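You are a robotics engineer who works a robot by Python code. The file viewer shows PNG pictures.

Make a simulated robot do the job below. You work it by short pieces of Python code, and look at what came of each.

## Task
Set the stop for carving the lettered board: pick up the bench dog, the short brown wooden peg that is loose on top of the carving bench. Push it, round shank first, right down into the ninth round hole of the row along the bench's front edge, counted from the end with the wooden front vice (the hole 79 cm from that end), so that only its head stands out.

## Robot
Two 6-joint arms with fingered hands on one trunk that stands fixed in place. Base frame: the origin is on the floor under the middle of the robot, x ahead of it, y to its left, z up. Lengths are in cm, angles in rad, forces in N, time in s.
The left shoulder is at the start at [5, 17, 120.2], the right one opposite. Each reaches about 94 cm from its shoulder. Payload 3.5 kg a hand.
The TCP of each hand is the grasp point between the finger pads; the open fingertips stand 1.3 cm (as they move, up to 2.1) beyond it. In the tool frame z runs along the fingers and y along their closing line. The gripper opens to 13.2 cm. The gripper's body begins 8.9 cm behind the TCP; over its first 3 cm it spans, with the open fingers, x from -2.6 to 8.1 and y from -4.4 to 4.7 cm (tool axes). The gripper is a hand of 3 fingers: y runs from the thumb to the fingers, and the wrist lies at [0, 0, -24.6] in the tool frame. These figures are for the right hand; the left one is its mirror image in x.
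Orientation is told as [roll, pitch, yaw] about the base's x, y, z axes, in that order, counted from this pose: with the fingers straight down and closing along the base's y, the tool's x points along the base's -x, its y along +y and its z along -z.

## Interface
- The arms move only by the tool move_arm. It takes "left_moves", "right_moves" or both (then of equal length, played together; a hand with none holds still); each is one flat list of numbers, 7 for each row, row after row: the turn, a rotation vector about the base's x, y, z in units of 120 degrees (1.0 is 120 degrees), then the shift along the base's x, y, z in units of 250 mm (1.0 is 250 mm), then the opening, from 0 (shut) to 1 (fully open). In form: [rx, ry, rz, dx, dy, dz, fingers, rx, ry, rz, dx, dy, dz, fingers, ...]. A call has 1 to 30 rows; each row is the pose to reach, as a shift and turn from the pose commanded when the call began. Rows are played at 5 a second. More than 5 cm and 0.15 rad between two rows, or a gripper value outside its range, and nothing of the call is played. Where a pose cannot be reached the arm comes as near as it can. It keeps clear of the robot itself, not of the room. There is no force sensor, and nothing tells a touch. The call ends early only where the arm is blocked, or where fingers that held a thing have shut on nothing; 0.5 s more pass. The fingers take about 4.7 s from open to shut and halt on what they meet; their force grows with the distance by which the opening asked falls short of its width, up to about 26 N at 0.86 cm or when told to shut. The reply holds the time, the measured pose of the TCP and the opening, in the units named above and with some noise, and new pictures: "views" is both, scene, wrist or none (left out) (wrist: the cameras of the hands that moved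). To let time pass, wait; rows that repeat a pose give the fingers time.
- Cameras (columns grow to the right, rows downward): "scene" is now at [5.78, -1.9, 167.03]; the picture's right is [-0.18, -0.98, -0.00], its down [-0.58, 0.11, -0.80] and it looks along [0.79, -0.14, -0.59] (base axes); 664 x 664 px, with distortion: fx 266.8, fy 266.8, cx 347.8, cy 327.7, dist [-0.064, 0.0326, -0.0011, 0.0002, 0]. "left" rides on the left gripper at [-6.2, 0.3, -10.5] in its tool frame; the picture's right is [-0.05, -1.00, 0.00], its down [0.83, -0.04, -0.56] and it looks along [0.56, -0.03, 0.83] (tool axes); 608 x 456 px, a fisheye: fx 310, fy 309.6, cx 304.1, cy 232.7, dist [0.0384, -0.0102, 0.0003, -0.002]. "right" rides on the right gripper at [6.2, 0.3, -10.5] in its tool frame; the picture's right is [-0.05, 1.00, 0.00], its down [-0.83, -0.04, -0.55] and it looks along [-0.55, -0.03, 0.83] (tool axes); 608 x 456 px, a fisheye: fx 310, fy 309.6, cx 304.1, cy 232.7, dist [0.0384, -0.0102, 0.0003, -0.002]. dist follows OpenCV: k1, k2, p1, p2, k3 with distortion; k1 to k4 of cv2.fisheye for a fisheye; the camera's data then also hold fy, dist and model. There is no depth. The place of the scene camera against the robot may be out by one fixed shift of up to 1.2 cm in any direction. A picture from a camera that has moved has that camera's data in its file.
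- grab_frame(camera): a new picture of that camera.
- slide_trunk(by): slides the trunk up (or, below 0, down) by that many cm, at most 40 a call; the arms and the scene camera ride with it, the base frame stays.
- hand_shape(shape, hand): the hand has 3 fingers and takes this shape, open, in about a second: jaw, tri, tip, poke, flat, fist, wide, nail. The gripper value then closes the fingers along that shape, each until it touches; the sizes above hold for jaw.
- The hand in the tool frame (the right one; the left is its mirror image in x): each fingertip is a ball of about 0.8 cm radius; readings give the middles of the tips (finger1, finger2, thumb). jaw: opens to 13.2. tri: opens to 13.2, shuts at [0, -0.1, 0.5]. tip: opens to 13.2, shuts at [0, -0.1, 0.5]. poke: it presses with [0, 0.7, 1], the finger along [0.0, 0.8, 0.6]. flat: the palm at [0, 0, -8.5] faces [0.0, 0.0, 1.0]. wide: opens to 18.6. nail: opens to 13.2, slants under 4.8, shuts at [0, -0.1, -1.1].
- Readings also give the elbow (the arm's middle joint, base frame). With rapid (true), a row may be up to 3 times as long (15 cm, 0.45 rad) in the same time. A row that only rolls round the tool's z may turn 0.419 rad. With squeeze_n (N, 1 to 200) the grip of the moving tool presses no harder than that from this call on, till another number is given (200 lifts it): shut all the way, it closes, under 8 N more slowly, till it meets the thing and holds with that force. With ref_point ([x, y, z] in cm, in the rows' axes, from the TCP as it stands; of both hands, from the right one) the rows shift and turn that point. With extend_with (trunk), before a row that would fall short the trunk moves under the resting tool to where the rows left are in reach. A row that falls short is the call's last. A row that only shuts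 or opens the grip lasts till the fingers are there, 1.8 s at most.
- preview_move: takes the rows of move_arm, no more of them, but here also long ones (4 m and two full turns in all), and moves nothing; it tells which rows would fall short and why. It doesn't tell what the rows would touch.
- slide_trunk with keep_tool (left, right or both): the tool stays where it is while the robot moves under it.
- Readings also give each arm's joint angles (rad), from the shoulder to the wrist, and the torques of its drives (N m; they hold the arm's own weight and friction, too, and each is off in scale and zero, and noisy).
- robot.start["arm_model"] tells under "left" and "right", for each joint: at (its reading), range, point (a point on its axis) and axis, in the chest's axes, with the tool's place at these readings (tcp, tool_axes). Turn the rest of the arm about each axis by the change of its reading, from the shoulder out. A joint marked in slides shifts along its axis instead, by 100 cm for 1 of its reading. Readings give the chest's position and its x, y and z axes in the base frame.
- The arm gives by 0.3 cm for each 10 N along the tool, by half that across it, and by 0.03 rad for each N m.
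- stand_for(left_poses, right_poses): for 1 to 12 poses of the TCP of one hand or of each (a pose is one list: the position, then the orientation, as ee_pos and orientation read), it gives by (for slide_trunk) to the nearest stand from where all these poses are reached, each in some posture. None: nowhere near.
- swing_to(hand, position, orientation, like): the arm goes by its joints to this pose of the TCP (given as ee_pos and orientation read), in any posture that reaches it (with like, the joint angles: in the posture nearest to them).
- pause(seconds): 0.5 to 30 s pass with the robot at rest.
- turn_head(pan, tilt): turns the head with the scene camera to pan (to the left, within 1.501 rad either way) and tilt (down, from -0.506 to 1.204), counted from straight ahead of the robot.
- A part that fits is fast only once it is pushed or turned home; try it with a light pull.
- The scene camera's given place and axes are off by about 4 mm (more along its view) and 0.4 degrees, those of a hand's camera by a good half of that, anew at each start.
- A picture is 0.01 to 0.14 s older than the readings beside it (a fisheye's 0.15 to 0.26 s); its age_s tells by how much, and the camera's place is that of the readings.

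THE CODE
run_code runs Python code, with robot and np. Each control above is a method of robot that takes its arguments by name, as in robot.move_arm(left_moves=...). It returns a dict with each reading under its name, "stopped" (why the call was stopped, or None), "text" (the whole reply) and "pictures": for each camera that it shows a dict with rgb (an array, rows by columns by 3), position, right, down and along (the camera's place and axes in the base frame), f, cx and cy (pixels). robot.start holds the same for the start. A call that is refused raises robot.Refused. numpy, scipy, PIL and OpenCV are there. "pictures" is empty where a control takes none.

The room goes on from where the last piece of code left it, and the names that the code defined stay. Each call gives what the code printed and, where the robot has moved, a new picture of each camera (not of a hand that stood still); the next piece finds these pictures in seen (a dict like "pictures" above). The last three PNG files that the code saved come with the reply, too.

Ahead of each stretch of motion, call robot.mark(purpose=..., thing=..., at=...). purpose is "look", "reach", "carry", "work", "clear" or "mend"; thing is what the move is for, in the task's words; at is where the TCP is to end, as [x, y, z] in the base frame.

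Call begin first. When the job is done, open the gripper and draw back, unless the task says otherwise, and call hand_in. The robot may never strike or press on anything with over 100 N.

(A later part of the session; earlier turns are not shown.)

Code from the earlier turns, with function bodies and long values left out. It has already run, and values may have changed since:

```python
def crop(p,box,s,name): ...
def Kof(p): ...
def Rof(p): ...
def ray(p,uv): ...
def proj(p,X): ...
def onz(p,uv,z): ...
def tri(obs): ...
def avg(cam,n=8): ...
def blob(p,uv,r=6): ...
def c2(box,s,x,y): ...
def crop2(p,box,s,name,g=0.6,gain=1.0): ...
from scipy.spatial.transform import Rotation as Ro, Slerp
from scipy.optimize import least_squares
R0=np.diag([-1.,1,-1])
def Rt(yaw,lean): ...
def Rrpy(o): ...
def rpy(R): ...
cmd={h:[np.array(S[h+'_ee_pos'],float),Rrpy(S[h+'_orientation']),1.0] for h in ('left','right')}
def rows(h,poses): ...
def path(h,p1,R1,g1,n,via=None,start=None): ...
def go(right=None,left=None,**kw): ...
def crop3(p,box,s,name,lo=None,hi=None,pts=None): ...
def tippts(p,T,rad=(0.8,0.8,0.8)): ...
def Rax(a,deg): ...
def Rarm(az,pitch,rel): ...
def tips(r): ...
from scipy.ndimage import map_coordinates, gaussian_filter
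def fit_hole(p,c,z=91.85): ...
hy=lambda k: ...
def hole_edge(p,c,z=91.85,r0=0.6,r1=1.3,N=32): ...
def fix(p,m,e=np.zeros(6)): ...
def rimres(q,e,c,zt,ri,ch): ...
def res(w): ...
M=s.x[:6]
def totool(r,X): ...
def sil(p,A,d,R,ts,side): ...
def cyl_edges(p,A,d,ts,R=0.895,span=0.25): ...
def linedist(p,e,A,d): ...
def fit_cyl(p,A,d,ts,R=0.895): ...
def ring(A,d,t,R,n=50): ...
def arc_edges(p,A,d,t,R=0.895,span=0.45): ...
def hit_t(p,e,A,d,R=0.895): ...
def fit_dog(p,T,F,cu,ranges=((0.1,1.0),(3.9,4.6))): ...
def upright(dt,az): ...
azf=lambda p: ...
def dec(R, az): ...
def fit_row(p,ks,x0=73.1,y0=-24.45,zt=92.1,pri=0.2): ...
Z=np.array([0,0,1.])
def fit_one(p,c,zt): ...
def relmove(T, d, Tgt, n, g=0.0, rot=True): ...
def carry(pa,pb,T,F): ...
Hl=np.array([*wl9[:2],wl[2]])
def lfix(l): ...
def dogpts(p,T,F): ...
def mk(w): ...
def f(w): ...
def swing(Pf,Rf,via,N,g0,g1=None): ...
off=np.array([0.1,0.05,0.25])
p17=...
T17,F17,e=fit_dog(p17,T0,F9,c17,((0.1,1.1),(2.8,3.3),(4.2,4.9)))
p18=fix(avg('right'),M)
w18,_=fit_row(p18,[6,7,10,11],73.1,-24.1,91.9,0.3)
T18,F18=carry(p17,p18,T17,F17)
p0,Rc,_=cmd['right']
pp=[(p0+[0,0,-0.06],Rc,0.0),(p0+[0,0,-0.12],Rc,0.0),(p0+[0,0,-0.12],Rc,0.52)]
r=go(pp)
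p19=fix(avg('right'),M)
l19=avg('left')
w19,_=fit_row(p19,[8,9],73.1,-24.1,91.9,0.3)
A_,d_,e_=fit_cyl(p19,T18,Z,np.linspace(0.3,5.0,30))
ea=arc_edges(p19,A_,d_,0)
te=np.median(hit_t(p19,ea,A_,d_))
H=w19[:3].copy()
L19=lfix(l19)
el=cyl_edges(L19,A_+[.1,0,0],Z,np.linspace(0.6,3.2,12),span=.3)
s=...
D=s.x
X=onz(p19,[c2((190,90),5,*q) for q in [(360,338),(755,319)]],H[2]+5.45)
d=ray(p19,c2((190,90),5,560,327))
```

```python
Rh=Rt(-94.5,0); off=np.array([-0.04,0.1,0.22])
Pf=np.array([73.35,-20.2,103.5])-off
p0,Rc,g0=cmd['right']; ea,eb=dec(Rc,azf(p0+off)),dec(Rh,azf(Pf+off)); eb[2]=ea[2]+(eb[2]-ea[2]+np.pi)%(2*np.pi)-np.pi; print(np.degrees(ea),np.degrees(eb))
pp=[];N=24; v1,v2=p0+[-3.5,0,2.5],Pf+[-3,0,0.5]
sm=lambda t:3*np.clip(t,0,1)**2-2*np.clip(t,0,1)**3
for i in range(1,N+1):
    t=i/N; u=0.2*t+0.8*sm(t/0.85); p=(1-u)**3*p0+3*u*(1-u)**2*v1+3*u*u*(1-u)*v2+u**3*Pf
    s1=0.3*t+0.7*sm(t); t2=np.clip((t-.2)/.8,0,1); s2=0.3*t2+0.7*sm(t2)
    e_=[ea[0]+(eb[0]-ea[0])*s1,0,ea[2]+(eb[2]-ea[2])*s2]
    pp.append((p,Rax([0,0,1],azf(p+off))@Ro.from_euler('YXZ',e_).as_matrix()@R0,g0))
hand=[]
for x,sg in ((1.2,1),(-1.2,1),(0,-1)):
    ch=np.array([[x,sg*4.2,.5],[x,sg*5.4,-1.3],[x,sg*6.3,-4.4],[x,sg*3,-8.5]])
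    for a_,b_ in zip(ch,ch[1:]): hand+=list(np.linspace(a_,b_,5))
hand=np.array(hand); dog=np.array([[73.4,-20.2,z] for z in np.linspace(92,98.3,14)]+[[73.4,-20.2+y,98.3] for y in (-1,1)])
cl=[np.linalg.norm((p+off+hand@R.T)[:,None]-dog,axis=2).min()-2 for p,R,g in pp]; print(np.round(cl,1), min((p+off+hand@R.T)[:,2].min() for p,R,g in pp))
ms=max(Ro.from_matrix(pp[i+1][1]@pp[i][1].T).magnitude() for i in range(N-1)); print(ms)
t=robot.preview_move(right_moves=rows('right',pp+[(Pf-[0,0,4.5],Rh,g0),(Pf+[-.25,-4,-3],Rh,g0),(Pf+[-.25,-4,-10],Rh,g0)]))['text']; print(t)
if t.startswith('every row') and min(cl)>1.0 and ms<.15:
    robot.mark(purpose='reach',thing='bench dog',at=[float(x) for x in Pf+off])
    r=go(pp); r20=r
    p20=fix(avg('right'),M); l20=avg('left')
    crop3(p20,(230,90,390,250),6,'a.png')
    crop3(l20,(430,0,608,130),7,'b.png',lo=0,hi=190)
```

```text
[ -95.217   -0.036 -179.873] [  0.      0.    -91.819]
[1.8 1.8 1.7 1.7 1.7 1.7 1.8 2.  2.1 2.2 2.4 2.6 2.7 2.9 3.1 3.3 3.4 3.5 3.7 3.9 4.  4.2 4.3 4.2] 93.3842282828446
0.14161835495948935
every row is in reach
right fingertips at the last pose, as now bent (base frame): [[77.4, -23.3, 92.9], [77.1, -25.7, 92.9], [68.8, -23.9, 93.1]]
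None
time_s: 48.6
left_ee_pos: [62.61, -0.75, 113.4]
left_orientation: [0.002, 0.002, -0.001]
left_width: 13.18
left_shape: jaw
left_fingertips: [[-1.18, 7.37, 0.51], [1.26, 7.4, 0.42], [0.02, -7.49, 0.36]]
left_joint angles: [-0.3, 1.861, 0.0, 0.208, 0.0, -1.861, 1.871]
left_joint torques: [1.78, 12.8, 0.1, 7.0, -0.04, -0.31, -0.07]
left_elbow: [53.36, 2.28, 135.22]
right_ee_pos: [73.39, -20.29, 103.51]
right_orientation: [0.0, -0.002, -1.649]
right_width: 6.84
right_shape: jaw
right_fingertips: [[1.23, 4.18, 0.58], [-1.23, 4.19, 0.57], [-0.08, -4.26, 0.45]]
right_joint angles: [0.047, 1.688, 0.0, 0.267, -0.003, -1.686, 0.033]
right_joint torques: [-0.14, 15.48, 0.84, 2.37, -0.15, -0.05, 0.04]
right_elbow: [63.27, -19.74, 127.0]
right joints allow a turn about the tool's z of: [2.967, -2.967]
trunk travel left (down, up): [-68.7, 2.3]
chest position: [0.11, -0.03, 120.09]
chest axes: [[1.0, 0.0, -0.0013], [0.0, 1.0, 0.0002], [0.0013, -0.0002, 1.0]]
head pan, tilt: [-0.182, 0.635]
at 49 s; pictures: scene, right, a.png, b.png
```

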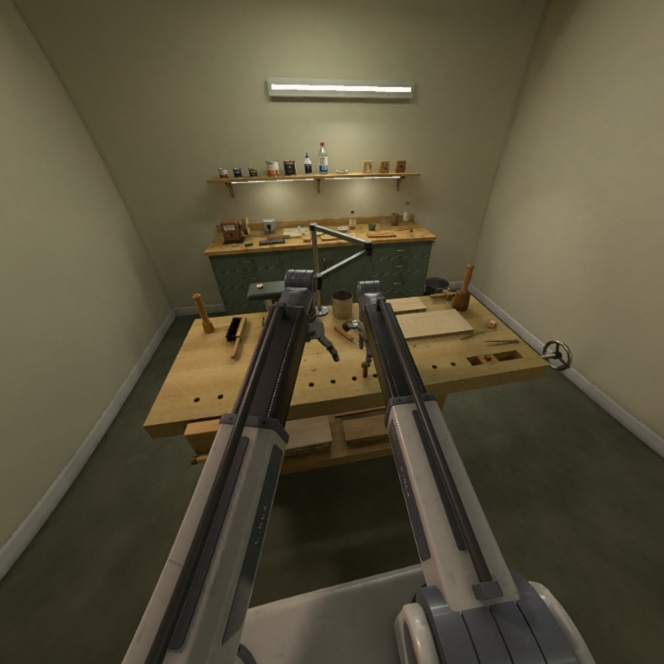

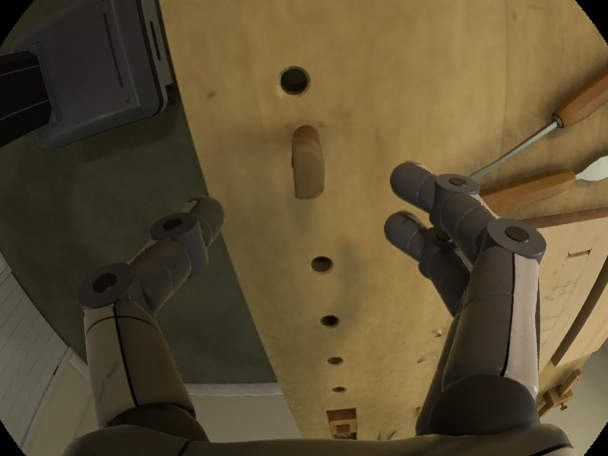

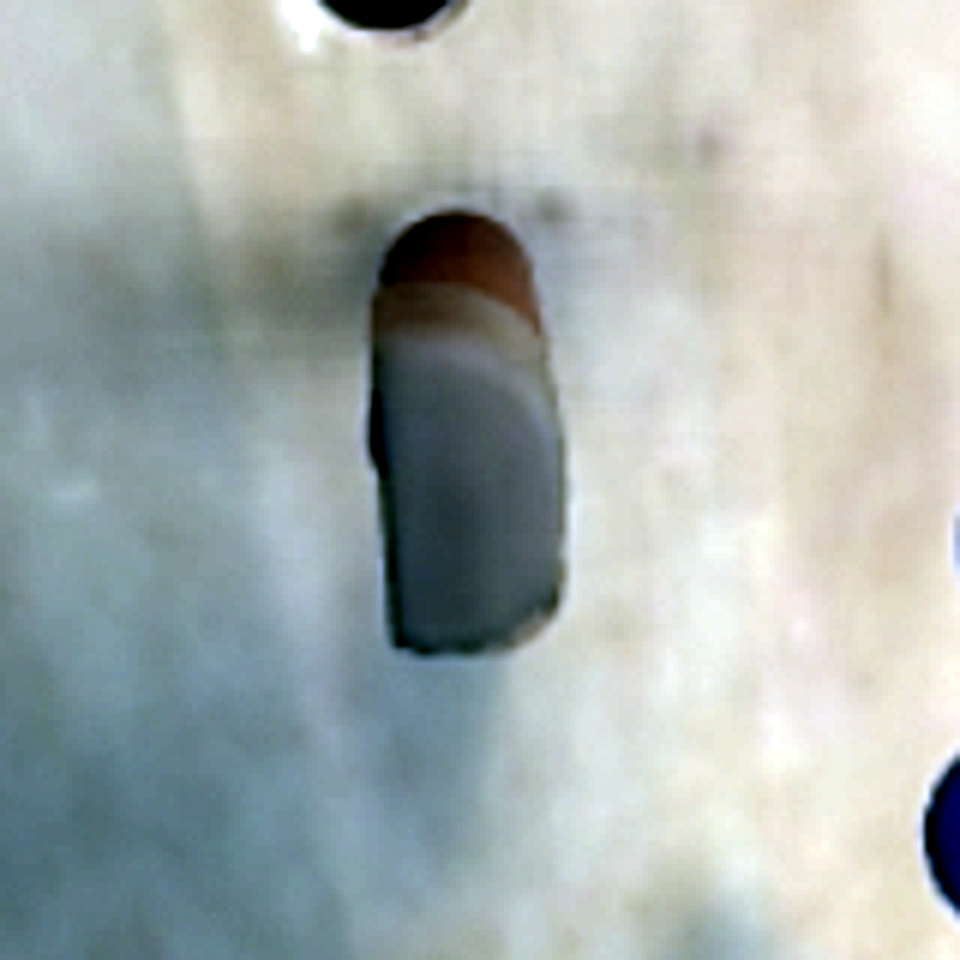

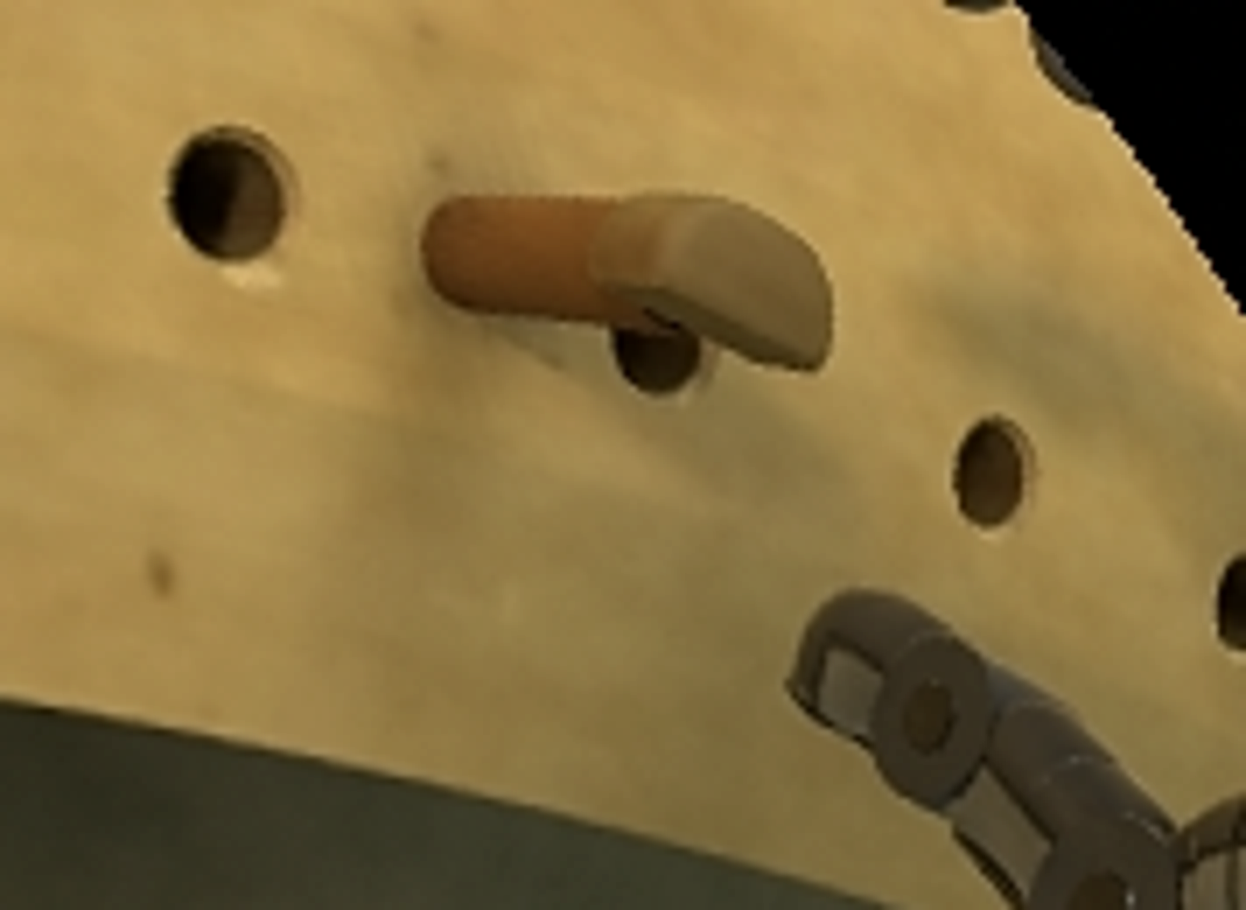

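```python
w20,_=fit_row(p20,[8,10,11],73.1,-24.2,92.2,0.3); print('row',w20)
zb=w20[2]; bq=(230,90)
X=onz(p20,[c2(bq,6,*q) for q in [(378,345),(440,325),(520,365),(563,480),(560,605),(500,655),(396,650),(386,500)]],zb+6.95); Xt=totool(r20,X); print(Xt)
X=onz(p20,[c2(bq,6,*q) for q in [(380,275),(405,228),(455,210),(505,228),(532,275)]],zb+0.15)[:,:2]
ft=least_squares(lambda w:np.linalg.norm(X-w[:2],axis=1)-.9,[73.3,-20.3]).x; print('foot',ft,'expected',w20[:2]+D[:2]-H[:2])
print(totool(r20,[*ft,zb]))
```

```text
row [ 73.042 -24.349  92.392   0.009   0.86 ]
[[ 1.379 -0.694  4.165]
 [ 1.523 -0.18   4.165]
 [ 1.145  0.455  4.166]
 [ 0.102  0.779  4.168]
 [-1.078  0.724  4.17 ]
 [-1.546  0.181  4.171]
 [-1.447 -0.736  4.171]
 [-0.005 -0.724  4.168]]
foot [ 73.257 -20.401] expected [ 73.316 -20.376]
[-0.098 -0.124 11.118]
at 49 s; pictures: none, as the robot has not moved
```

```python
p0,Rc,g0=cmd['right']
robot.mark(purpose='reach',thing='bench dog',at=[float(x) for x in p0+off-[0,0,4.4]])
r=go(path('right',p0+[0,-0.02,-4.4],Rc,g0,8)); r21=r
p21=fix(avg('right'),M); l21=avg('left')
crop3(p21,(200,100,420,280),5,'a.png')
crop3(l21,(470,0,608,130),8,'b.png',lo=0,hi=190)
```

```text
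None
time_s: 50.5
left_ee_pos: [62.61, -0.75, 113.4]
left_orientation: [0.002, 0.002, -0.001]
left_width: 13.18
left_shape: jaw
left_fingertips: [[-1.18, 7.37, 0.51], [1.26, 7.4, 0.42], [0.02, -7.49, 0.36]]
left_joint angles: [-0.3, 1.861, 0.0, 0.208, 0.0, -1.862, 1.871]
left_joint torques: [1.82, 12.43, -0.2, 6.68, -0.02, -0.31, -0.11]
left_elbow: [53.36, 2.28, 135.22]
right_ee_pos: [73.47, -20.07, 99.07]
right_orientation: [0.004, -0.005, -1.654]
right_width: 6.84
right_shape: jaw
right_fingertips: [[1.23, 4.18, 0.58], [-1.23, 4.19, 0.57], [-0.08, -4.26, 0.45]]
right_joint angles: [0.045, 1.625, 0.0, 0.264, -0.003, -1.621, 0.035]
right_joint torques: [0.23, 15.73, 0.86, 0.94, -0.05, -0.05, 0.04]
right_elbow: [63.31, -19.52, 123.43]
right joints allow a turn about the tool's z of: [2.967, -2.967]
trunk travel left (down, up): [-68.7, 2.3]
chest position: [0.1, -0.03, 120.09]
chest axes: [[1.0, 0.0, -0.0012], [0.0, 1.0, 0.0003], [0.0012, -0.0003, 1.0]]
head pan, tilt: [-0.182, 0.635]
at 51 s; pictures: scene, right, a.png, b.png
```

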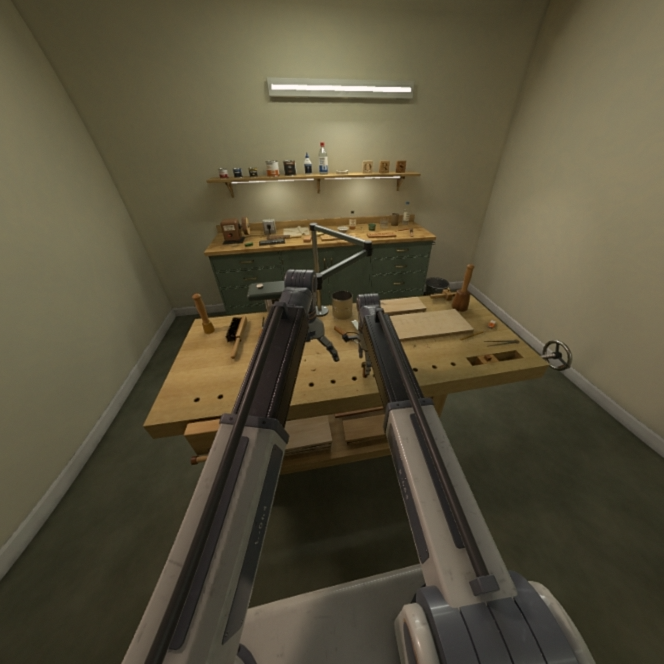

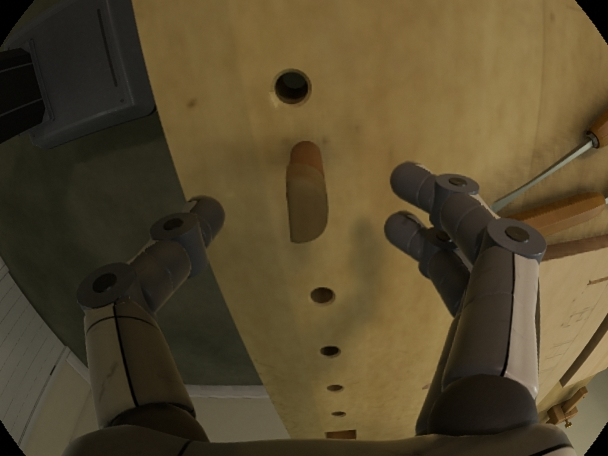

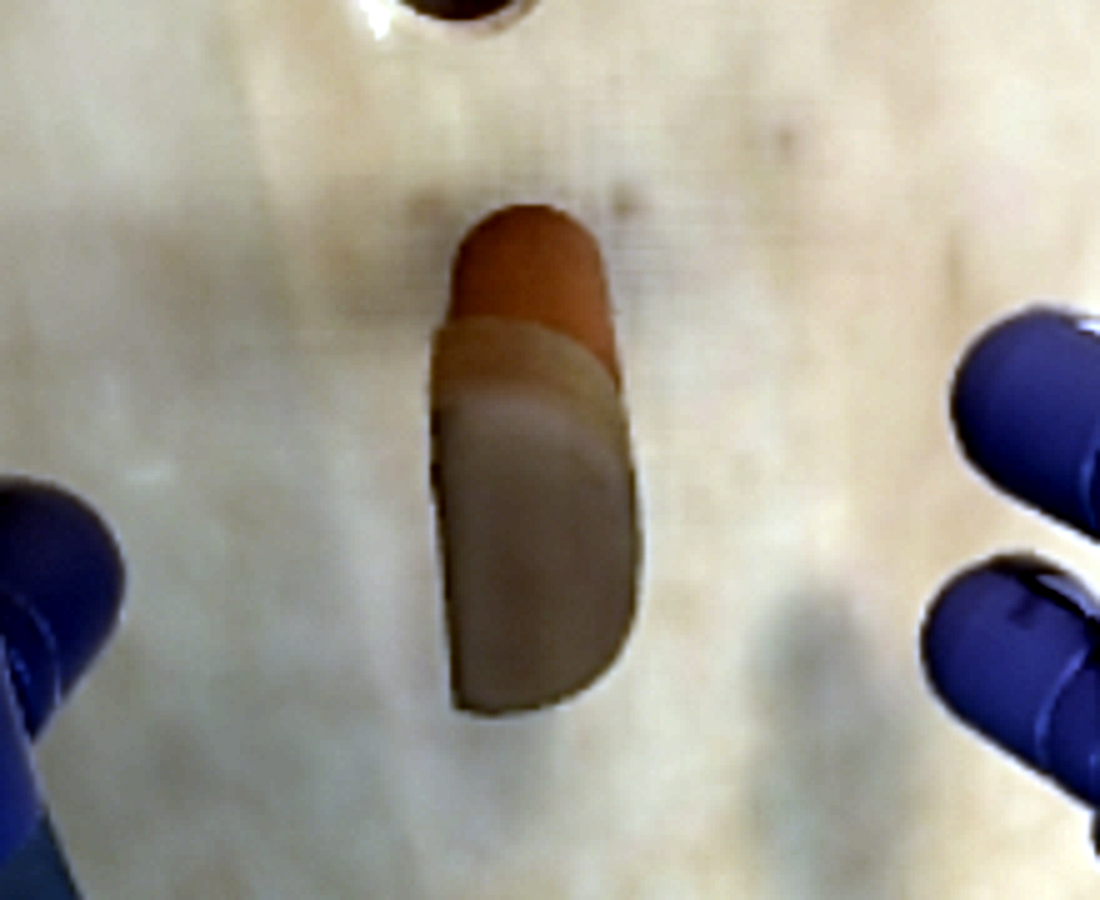

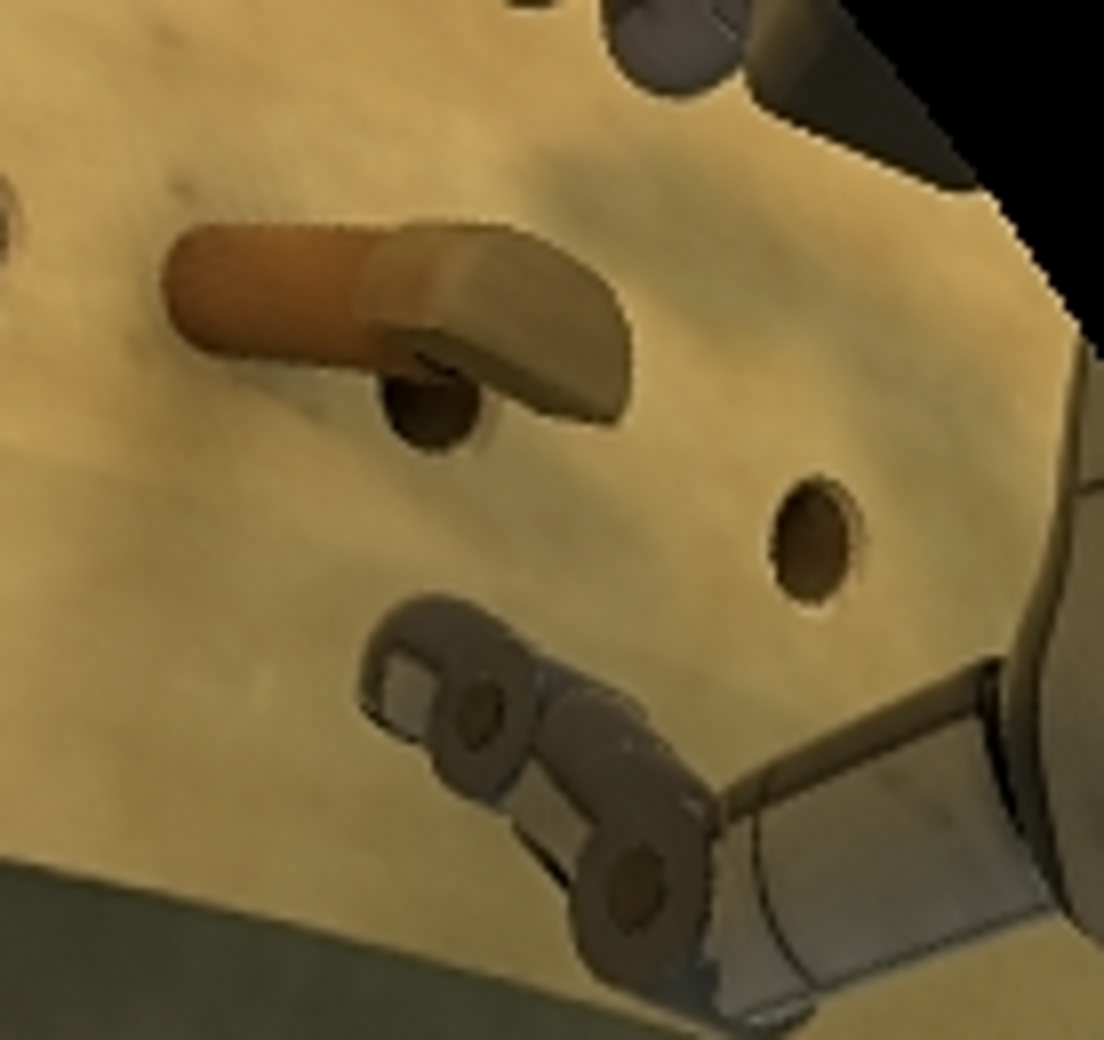

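```python
w21,_=fit_row(p21,[8,10,11],73.1,-24.2,92.3,0.3); print('row',w21)
zb=w21[2]; bq=(200,100); H=w21[:3].copy(); L21=lfix(l21)
X=onz(p21,[c2(bq,5,*q) for q in [(438,400),(500,383),(590,420),(641,540),(625,645),(500,716),(455,710),(443,560)]],zb+6.95); print(totool(r21,X))
X=onz(p21,[c2(bq,5,*q) for q in [(455,270),(480,220),(530,204),(580,222),(603,265)]],zb+0.15)[:,:2]
ft=least_squares(lambda w:np.linalg.norm(X-w[:2],axis=1)-.9,[73.3,-20.3]).x; print('foot',ft,'expected',w21[:2]+D[:2]-w19[:2],totool(r21,[*ft,zb]))
for nm,u,v in [('far corner',(455,710),(615,423)),('near bottom',(433,327),(358,318))]:
    X,e=tri([(p21,c2(bq,5,*u)),(L21,c2((470,0),8,*v))]); print(nm,totool(r21,X),e)
def ball(obs,c0,R):
    def f(c): return np.concatenate([np.linalg.norm(np.cross(ray(p,e),c-p['position']),axis=1)-R for p,e in obs])
    s=least_squares(f,c0); return s.x,np.abs(s.fun).max()
T_=tips(r21)
c,e=ball([(p21,[c2(bq,5,*q) for q in [(20,480),(85,503),(125,575),(108,635)]]),(L21,[c2((470,0),8,*q) for q in [(362,660),(385,613),(440,595),(490,615)]])],T_[2],.9); print('thumb',totool(r21,c),e)
c,e=ball([(p21,[c2(bq,5,*q) for q in [(1040,308),(980,340),(950,405),(975,468)]]),(L21,[c2((470,0),8,*q) for q in [(604,25),(625,78),(678,98),(730,75)]])],T_[0],.8); print('finger1',totool(r21,c),e)
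c,e=ball([(p21,[c2(bq,5,*q) for q in [(1020,553),(955,578),(921,640),(945,705)]])],T_[1],.8); print('finger2',totool(r21,c),e)
```

```text
row [ 73.221 -24.276  91.896   0.002   0.904]
[[ 1.264 -0.601  0.215]
 [ 1.378 -0.132  0.216]
 [ 1.044  0.524  0.221]
 [-0.007  0.895  0.227]
 [-0.984  0.757  0.232]
 [-1.647 -0.303  0.231]
 [-1.567 -0.677  0.229]
 [-0.113 -0.666  0.222]]
foot [ 73.487 -20.274] expected [ 73.496 -20.303] [-0.167  0.005  7.175]
far corner [-1.64  -0.692  0.292] [array([-0.2,  0.6]), array([-0.2, -0.2])]
near bottom [ 1.384 -0.704  1.41 ] [array([-0.2,  0.2]), array([-0.1, -0.1])]
thumb [-0.292 -4.297  0.464] 0.021012147722972885
finger1 [ 2.618  2.434 -4.54 ] 0.3801809574965208
finger2 [-1.35   4.156  0.551] 0.01679016434999825
at 51 s; pictures: none, as the robot has not moved
```

```python
p0,Rc,g0=cmd['right']; p1_=p0+[0.07,0,-0.33]
robot.mark(purpose='reach',thing='bench dog',at=[float(x) for x in p1_+off])
r=go([((p0+p1_)/2,Rc,g0),(p1_,Rc,g0),(p1_,Rc,0.0),(p1_,Rc,0.0)],squeeze_n=7); r22=r
p22=fix(avg('right'),M); l22=avg('left')
crop3(p22,(200,100,420,280),5,'a.png',lo=0,hi=150)
crop3(l22,(470,0,608,130),8,'b.png',lo=0,hi=190)
```

```text
None
time_s: 53.6
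left_ee_pos: [62.6, -0.75, 113.4]
left_orientation: [0.002, 0.002, -0.001]
left_width: 13.18
left_shape: jaw
left_fingertips: [[-1.18, 7.37, 0.51], [1.26, 7.4, 0.42], [0.02, -7.49, 0.36]]
left_joint angles: [-0.3, 1.861, 0.0, 0.208, 0.0, -1.862, 1.869]
left_joint torques: [1.65, 12.59, -0.16, 6.96, 0.0, -0.29, -0.07]
left_elbow: [53.36, 2.28, 135.22]
right_ee_pos: [73.39, -20.18, 98.81]
right_orientation: [0.004, -0.005, -1.654]
right_width: 0.92
right_shape: jaw
right_fingertips: [[1.2, 1.39, 0.53], [-1.2, 1.39, 0.46], [0.03, -1.32, 0.37]]
right_joint angles: [0.045, 1.62, 0.0, 0.264, -0.003, -1.616, 0.037]
right_joint torques: [-0.27, 15.78, 0.59, 0.48, -0.08, -0.09, -0.03]
right_elbow: [63.11, -19.51, 123.15]
right joints allow a turn about the tool's z of: [2.967, -2.967]
trunk travel left (down, up): [-68.7, 2.3]
chest position: [0.1, -0.03, 120.09]
chest axes: [[1.0, 0.0, -0.0012], [0.0, 1.0, 0.0003], [0.0012, -0.0003, 1.0]]
head pan, tilt: [-0.182, 0.635]
at 54 s; pictures: scene, right, a.png, b.png
```

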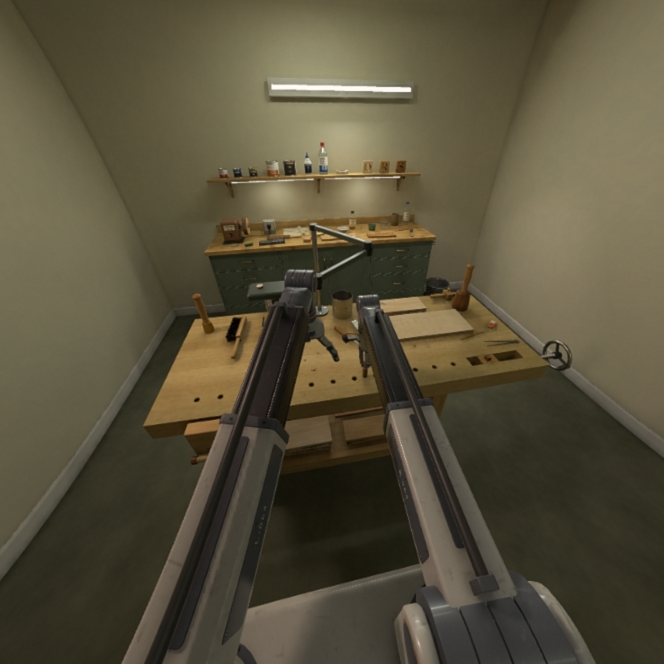

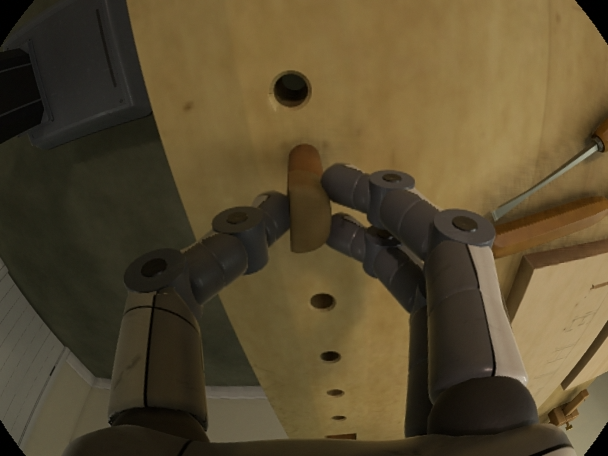

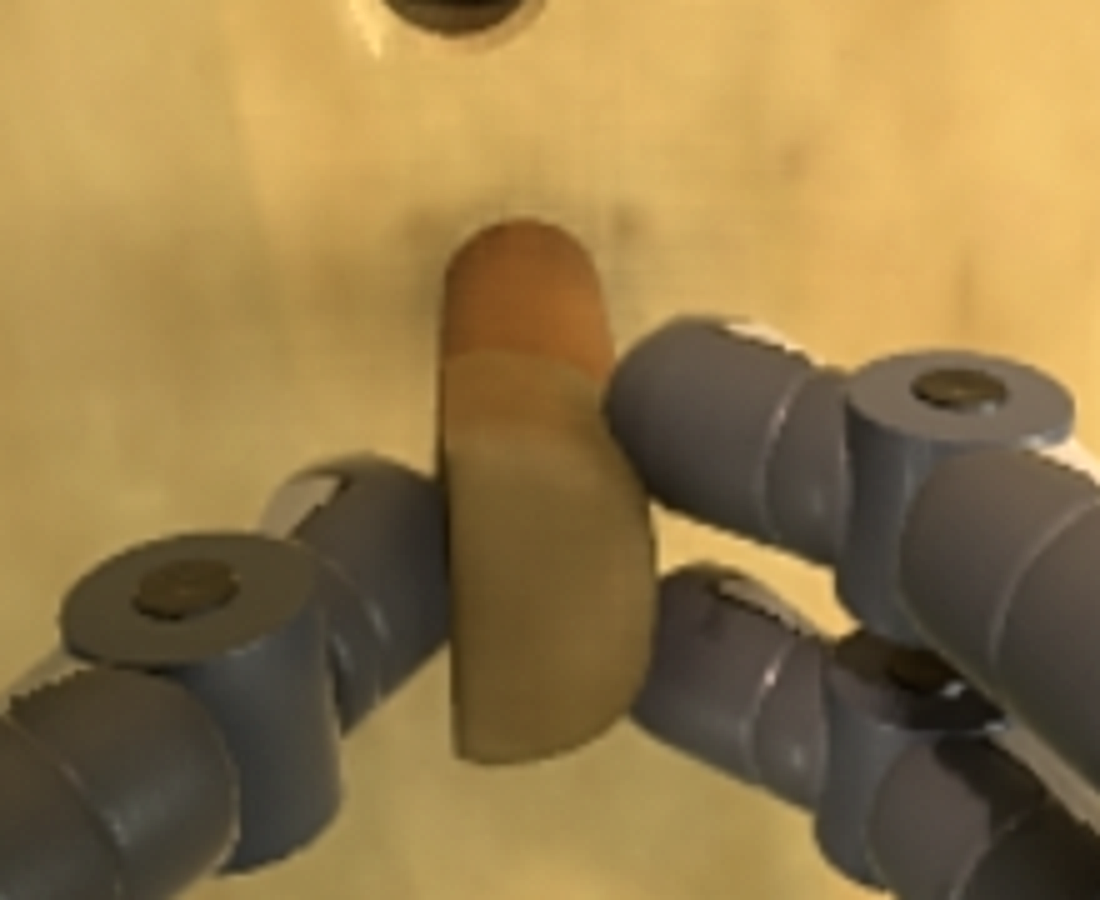

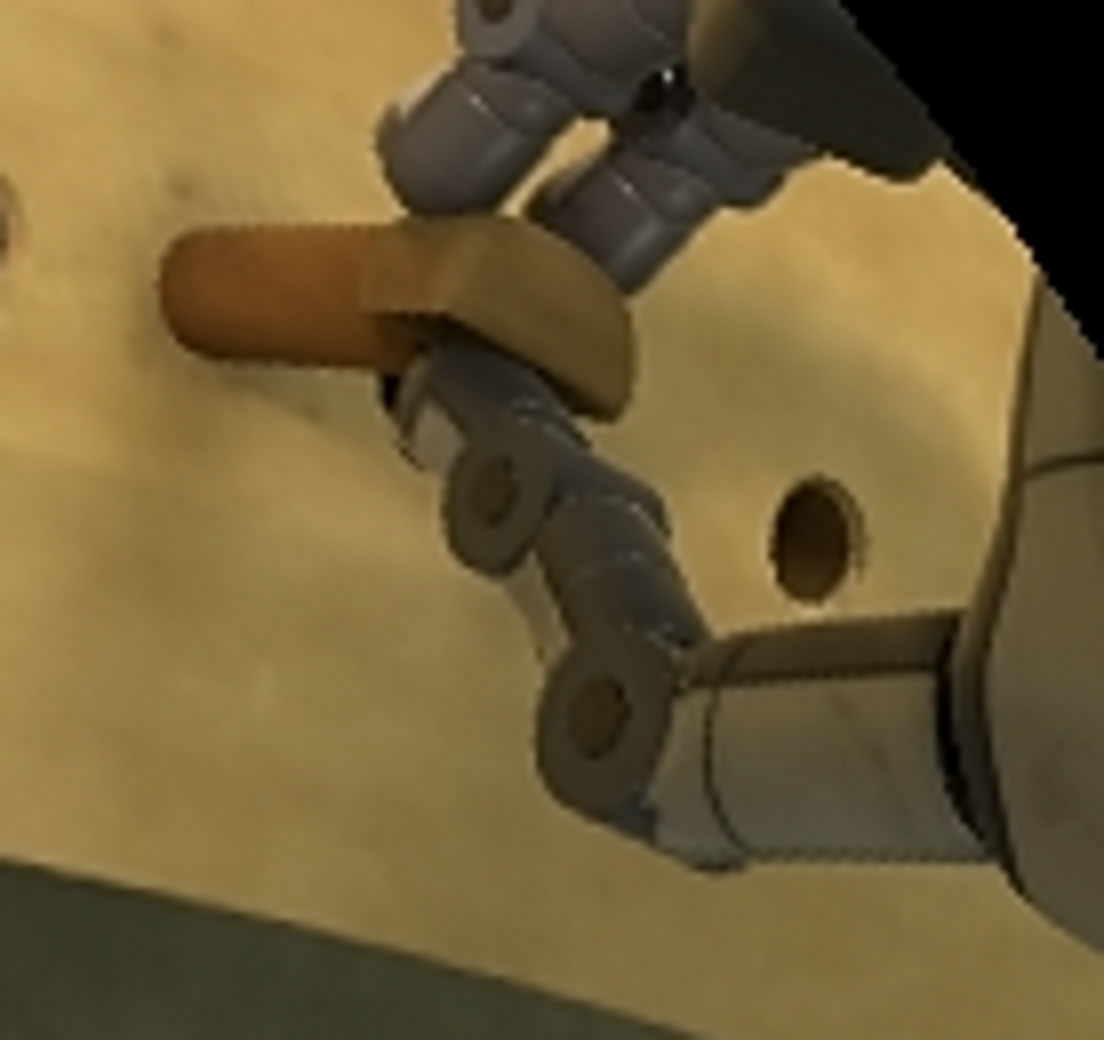

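```python
p0,Rc,_=cmd['right']
pp=[(p0+np.array(q),Rc,0.0) for q in [(0,0,.15),(0,0,.5),(-.02,-.3,.9),(-.07,-1.0,1.15),(-.13,-2.0,1.2),(-.19,-3.0,1.1),(-.23,-3.7,.85),(-.24,-3.98,.6),(-.24,-3.98,.5)]]
robot.mark(purpose='carry',thing='bench dog',at=[float(x) for x in pp[-1][0]+off])
r=go(pp,squeeze_n=14); r23=r
p23=fix(avg('right'),M); l23=avg('left'); s23=avg('scene',16)
crop3(p23,(230,0,390,280),4,'a.png',lo=0,hi=150)
crop3(l23,(500,10,608,100),10,'b.png',lo=0,hi=170)
crop3(s23,(345,345,405,395),16,'c.png',lo=0,hi=190)
```

```text
None
time_s: 55.7
left_ee_pos: [62.6, -0.76, 113.4]
left_orientation: [0.002, 0.002, -0.001]
left_width: 13.18
left_shape: jaw
left_fingertips: [[-1.18, 7.37, 0.51], [1.26, 7.4, 0.42], [0.02, -7.49, 0.36]]
left_joint angles: [-0.3, 1.861, 0.0, 0.208, 0.0, -1.862, 1.871]
left_joint torques: [1.56, 12.53, -0.22, 6.74, -0.05, -0.29, -0.03]
left_elbow: [53.36, 2.28, 135.22]
right_ee_pos: [73.17, -24.16, 99.07]
right_orientation: [0.004, -0.005, -1.654]
right_width: 0.99
right_shape: jaw
right_fingertips: [[1.2, 1.39, 0.53], [-1.14, 1.36, 0.54], [0.03, -1.32, 0.37]]
right_joint angles: [0.103, 1.625, 0.0, 0.265, -0.003, -1.623, -0.021]
right_joint torques: [-0.15, 16.02, 1.14, 1.34, -0.12, -0.05, -0.01]
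right_elbow: [63.14, -22.8, 123.45]
right joints allow a turn about the tool's z of: [2.967, -2.967]
trunk travel left (down, up): [-68.7, 2.3]
chest position: [0.1, -0.04, 120.09]
chest axes: [[1.0, 0.0, -0.0012], [0.0, 1.0, 0.0003], [0.0012, -0.0003, 1.0]]
head pan, tilt: [-0.182, 0.635]
at 56 s; pictures: scene, right, a.png, b.png, c.png
```

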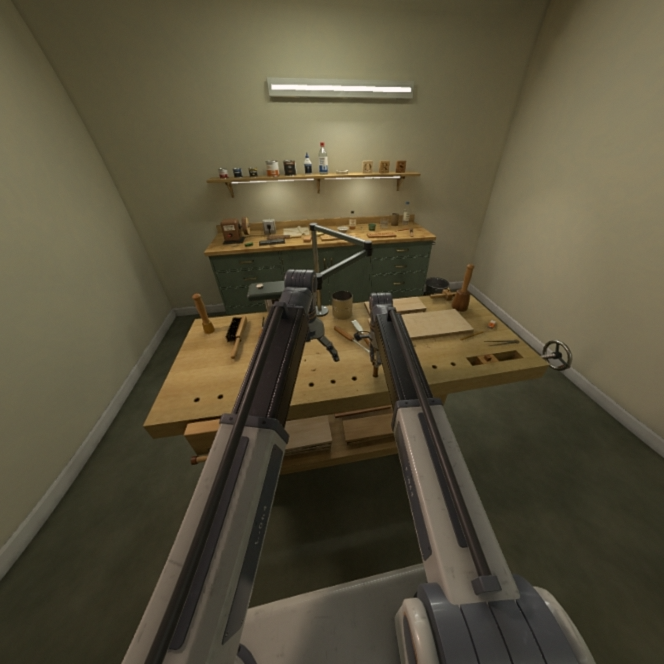

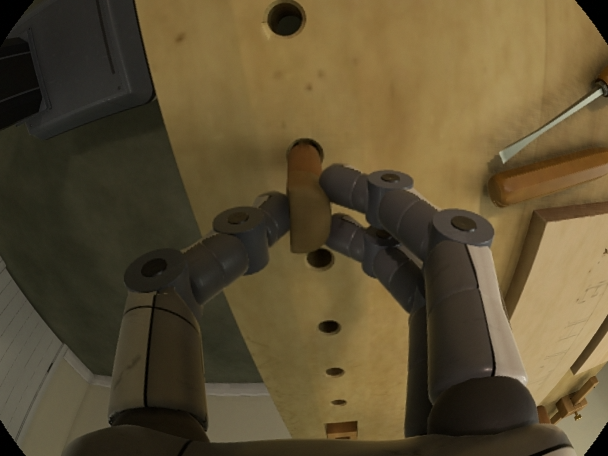

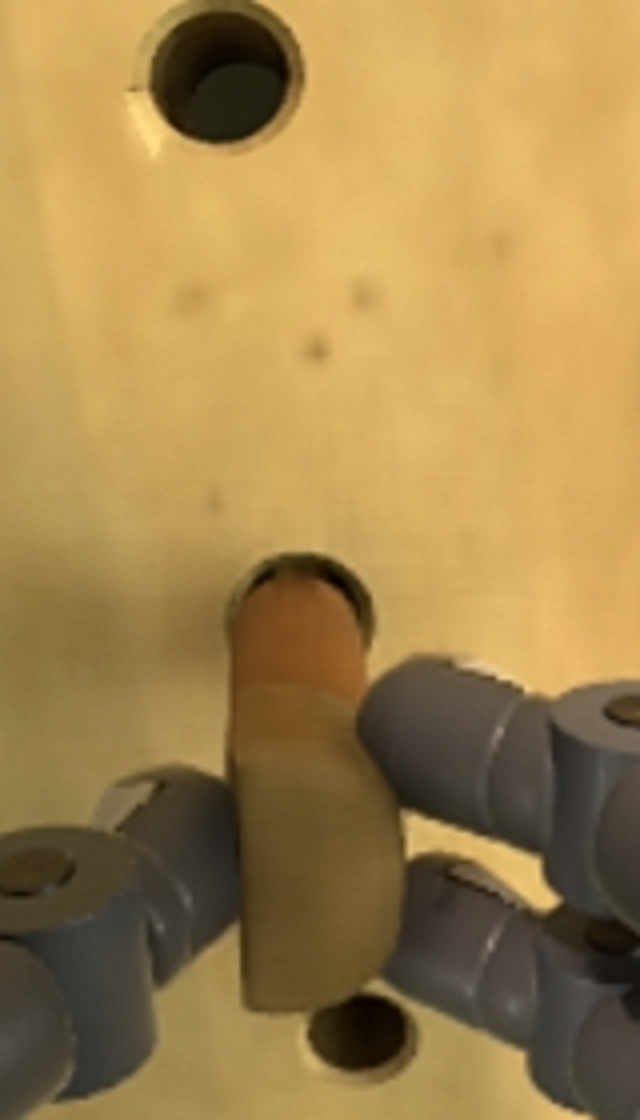

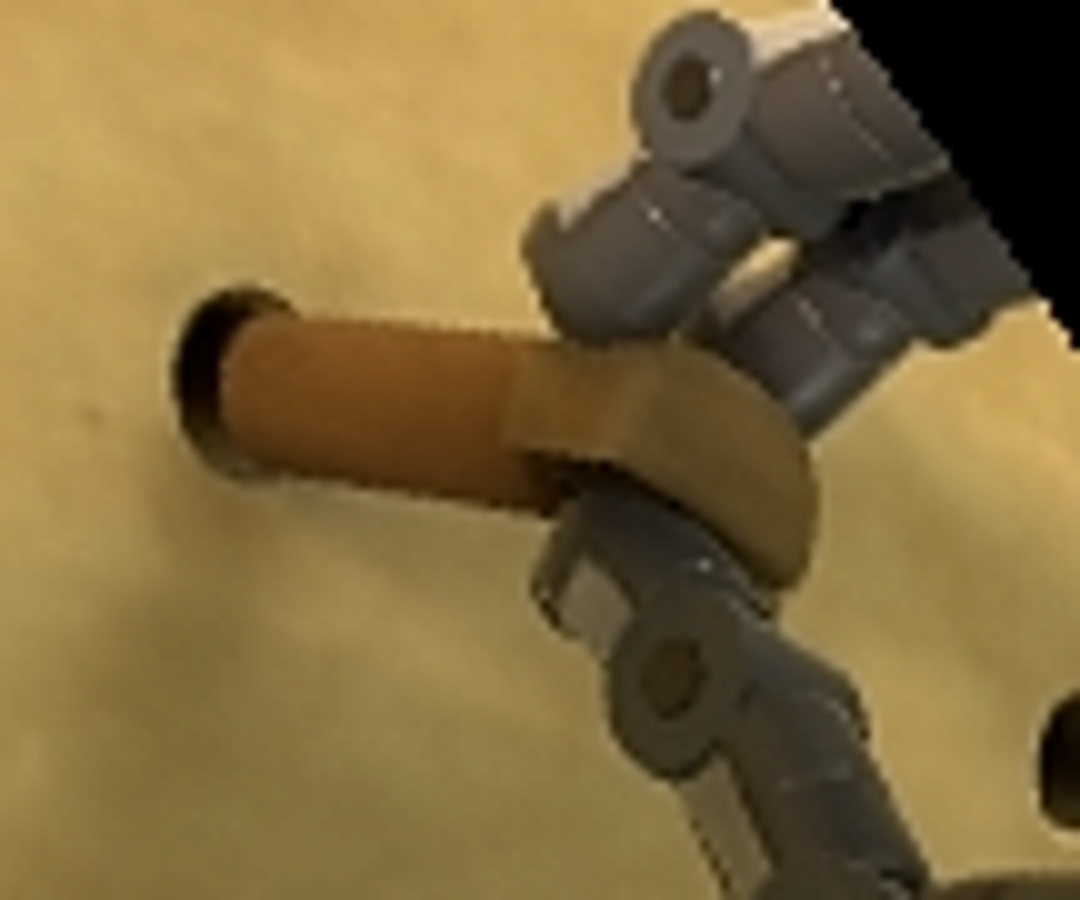

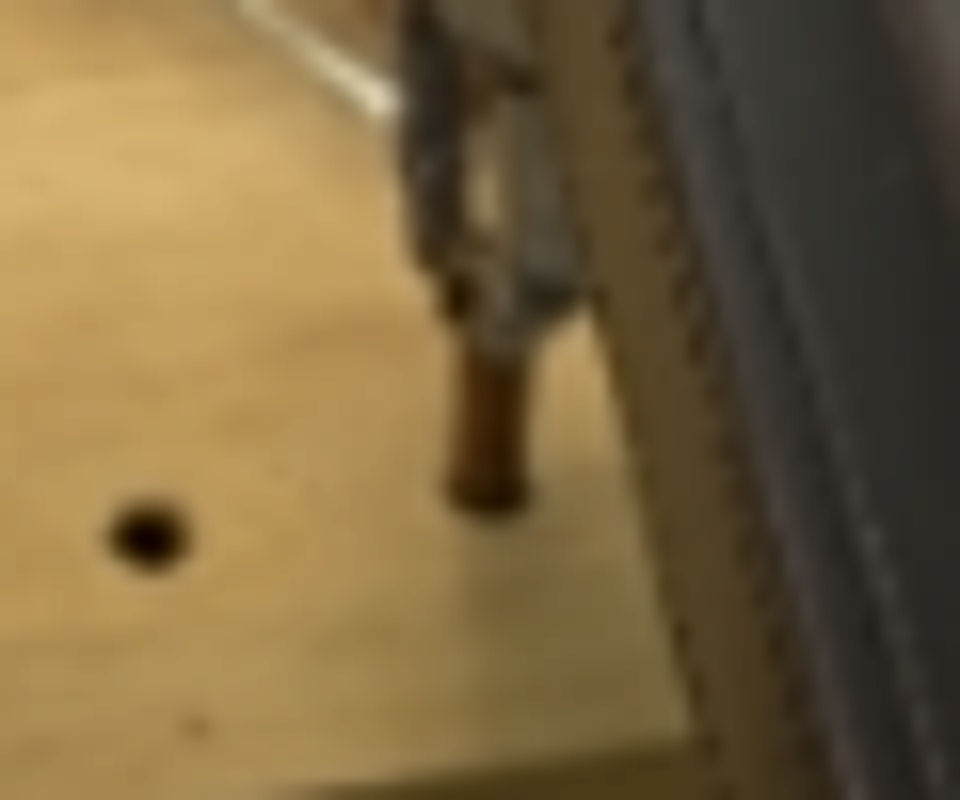

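```python
def arc_pts(p,c,z,R,span,half,N=15,mode='col'):
    im=p['rgb'].astype(float); v=p['position'][:2]-np.array(c[:2]); a0=np.arctan2(v[1],v[0]); out=[]
    f_=(im[...,0]-im[...,1])/(im.sum(2)+60) if mode=='red' else im[...,1]
    for q in a0+np.linspace(-half,half,N):
        rr=R+np.linspace(-span,span,61); uv=proj(p,np.c_[c[0]+rr*np.cos(q),c[1]+rr*np.sin(q),np.full(61,z)])
        g=np.gradient(gaussian_filter(map_coordinates(f_,[uv[:,1],uv[:,0]],order=3),2)); out.append(uv[np.argmin(g) if mode=='red' else np.argmax(g)])
    return np.array(out)
def circ(p,e,z,R,c): X=onz(p,e,z)[:,:2]; return least_squares(lambda w:np.linalg.norm(X-w,axis=1)-R,c[:2],loss='cauchy',f_scale=.02).x
w22,_=fit_row(p22,[8,10,11],73.15,-24.25,92,0.3); w23,_=fit_row(p23,[8,10,11],73.15,-24.25,92,0.3); print(w21,w22,w23,p22['position'],p23['position'])
for nm,p,w in (('21',p21,w21),('22',p22,w22)):
    c=w[:2]+[.25,4]
    for i in range(2): e=arc_pts(p,c,w[2]+.15,.9,.25,1.2,mode='red'); c=circ(p,e,w[2]+.15,.9,c)
    print('standing, right cam',nm,c-w[:2],'cam height',p['position'][2]-w[2])
for nm,l in (('21',l21),('22',l22)):
    c=Hl[:2]+[.25,4]
    for i in range(2): e=arc_pts(l,c,Hl[2]+.15,.9,.3,1.2,mode='red'); c=circ(l,e,Hl[2]+.15,.9,c)
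    print('standing, left cam',nm,c-Hl[:2])
print('cam height 23',p23['position'][2]-w23[2])
eh=arc_pts(p23,w23,w23[2],1.14,.14,1.6,21); ch=circ(p23,eh,w23[2],1.13,w23); print('rim',ch)
for h in (.2,.3,.4,.5):
    c=ch.copy(); cl_=Hl[:2].copy()
    for i in range(2):
        e=arc_pts(p23,c,w23[2]+.15+h,.9,.2,1.2,mode='red'); c=circ(p23,e,w23[2]+.15+h,.9,c)
        e2_=arc_pts(l23,cl_,Hl[2]+.15+h,.9,.3,1.2,mode='red'); cl_=circ(l23,e2_,Hl[2]+.15+h,.9,cl_)
    print(h,'right',c-ch,'left',cl_-Hl[:2])
def left_axis(l,c):
    out=[]
    for z in (0.9,1.6,2.3,3.0,3.6):
        A=np.array([*c,Hl[2]]); e=cyl_edges(l,A,Z,np.linspace(z-.3,z+.3,7),span=.35); D_=ray(l,e); nn=np.cross(D_,Z); nn/=np.linalg.norm(nn,axis=1)[:,None]; s_=nn@(A-l['position'])
        out.append((np.median(s_[s_>0])+np.median(s_[s_<0]))/2)
    return np.array(out)
print('x offsets up the shank: standing',left_axis(l21,Hl[:2]+[.27,3.98]),'now',left_axis(l23,Hl[:2]))
crop3(p23,(275,125,335,185),14,'a.png',lo=0,hi=150,pts=list(eh)+list(e))
```

```text
[ 73.221 -24.276  91.896   0.002   0.904] [ 73.32  -24.25   91.972   0.001   0.883] [ 73.09  -24.394  91.727   0.001   0.891] [ 74.355 -14.094 109.049] [ 73.925 -18.154 109.449]
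standing, right cam 21 [0.266 3.982] cam height 17.543223059101308
standing, right cam 22 [0.193 4.012] cam height 17.077639041856102
standing, left cam 21 [0.265 3.966]
standing, left cam 22 [0.184 4.023]
cam height 23 17.72276986377743
rim [ 73.084 -24.388]
0.2 right [-0.012  0.106] left [ 0.004 -0.03 ]
0.3 right [-0.009  0.134] left [-0.009  0.043]
0.4 right [-0.002  0.164] left [-0.024  0.12 ]
0.5 right [0.004 0.193] left [-0.035  0.187]
x offsets up the shank: standing [-0.007  0.007 -0.007  0.014 -0.014] now [-0.042 -0.049 -0.035 -0.014 -0.007]
at 56 s; pictures: a.png
```

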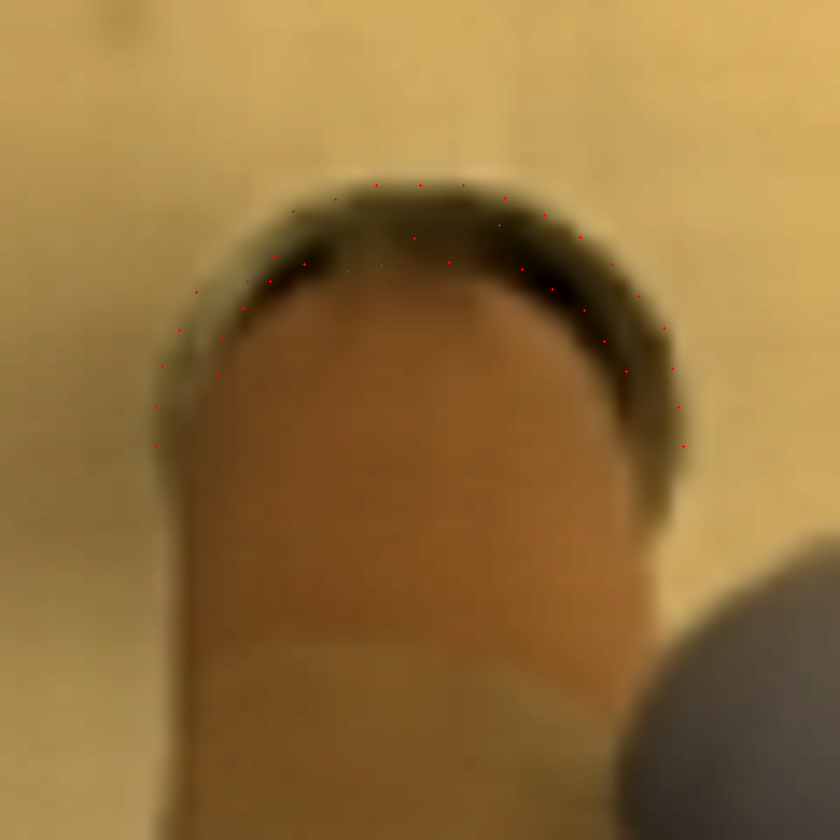

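```python
p0,Rc,_=cmd['right']; Rn=Rax([0,1,0],-0.6)@Rc
pp=[(p0+[-.015,0,-z],Rn,0.0) for z in (0.1,0.25,0.4,0.52,0.64,0.76,0.88,1.0)]
robot.mark(purpose='work',thing='bench dog',at=[float(x) for x in pp[-1][0]+off])
r=go(pp); r24=r
p24=fix(avg('right'),M); l24=avg('left')
crop3(p24,(240,120,380,270),7,'a.png',lo=0,hi=150)
crop3(l24,(500,10,608,100),10,'b.png',lo=0,hi=170)
crop3(p23,(240,120,380,270),7,'c.png',lo=0,hi=150)
print(left_axis(l24,Hl[:2]))
```

```text
None
time_s: 57.6
left_ee_pos: [62.56, -0.74, 113.42]
left_orientation: [0.002, 0.002, -0.001]
left_width: 13.18
left_shape: jaw
left_fingertips: [[-1.18, 7.37, 0.51], [1.26, 7.4, 0.42], [0.02, -7.49, 0.36]]
left_joint angles: [-0.3, 1.861, 0.0, 0.208, 0.0, -1.861, 1.869]
left_joint torques: [1.46, 12.72, -0.51, 6.95, -0.09, -0.3, -0.05]
left_elbow: [53.39, 2.04, 135.39]
right_ee_pos: [73.2, -24.33, 98.72]
right_orientation: [0.01, -0.004, -1.651]
right_width: 0.99
right_shape: jaw
right_fingertips: [[1.2, 1.32, 0.51], [-1.22, 1.36, 0.52], [0.03, -1.32, 0.37]]
right_joint angles: [0.105, 1.616, 0.0, 0.264, -0.003, -1.604, -0.023]
right_joint torques: [0.32, 10.99, 0.53, 1.22, -0.12, 0.13, -0.05]
right_elbow: [63.09, -23.25, 122.96]
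right joints allow a turn about the tool's z of: [2.967, -2.967]
trunk travel left (down, up): [-68.7, 2.3]
chest position: [0.04, -0.0, 120.2]
chest axes: [[1.0, 0.0, -0.0006], [0.0, 1.0, 0.0001], [0.0006, -0.0001, 1.0]]
head pan, tilt: [-0.182, 0.635]
[0.021 0.077 0.07  0.098 0.091]
at 58 s; pictures: scene, right, a.png, b.png, c.png
```

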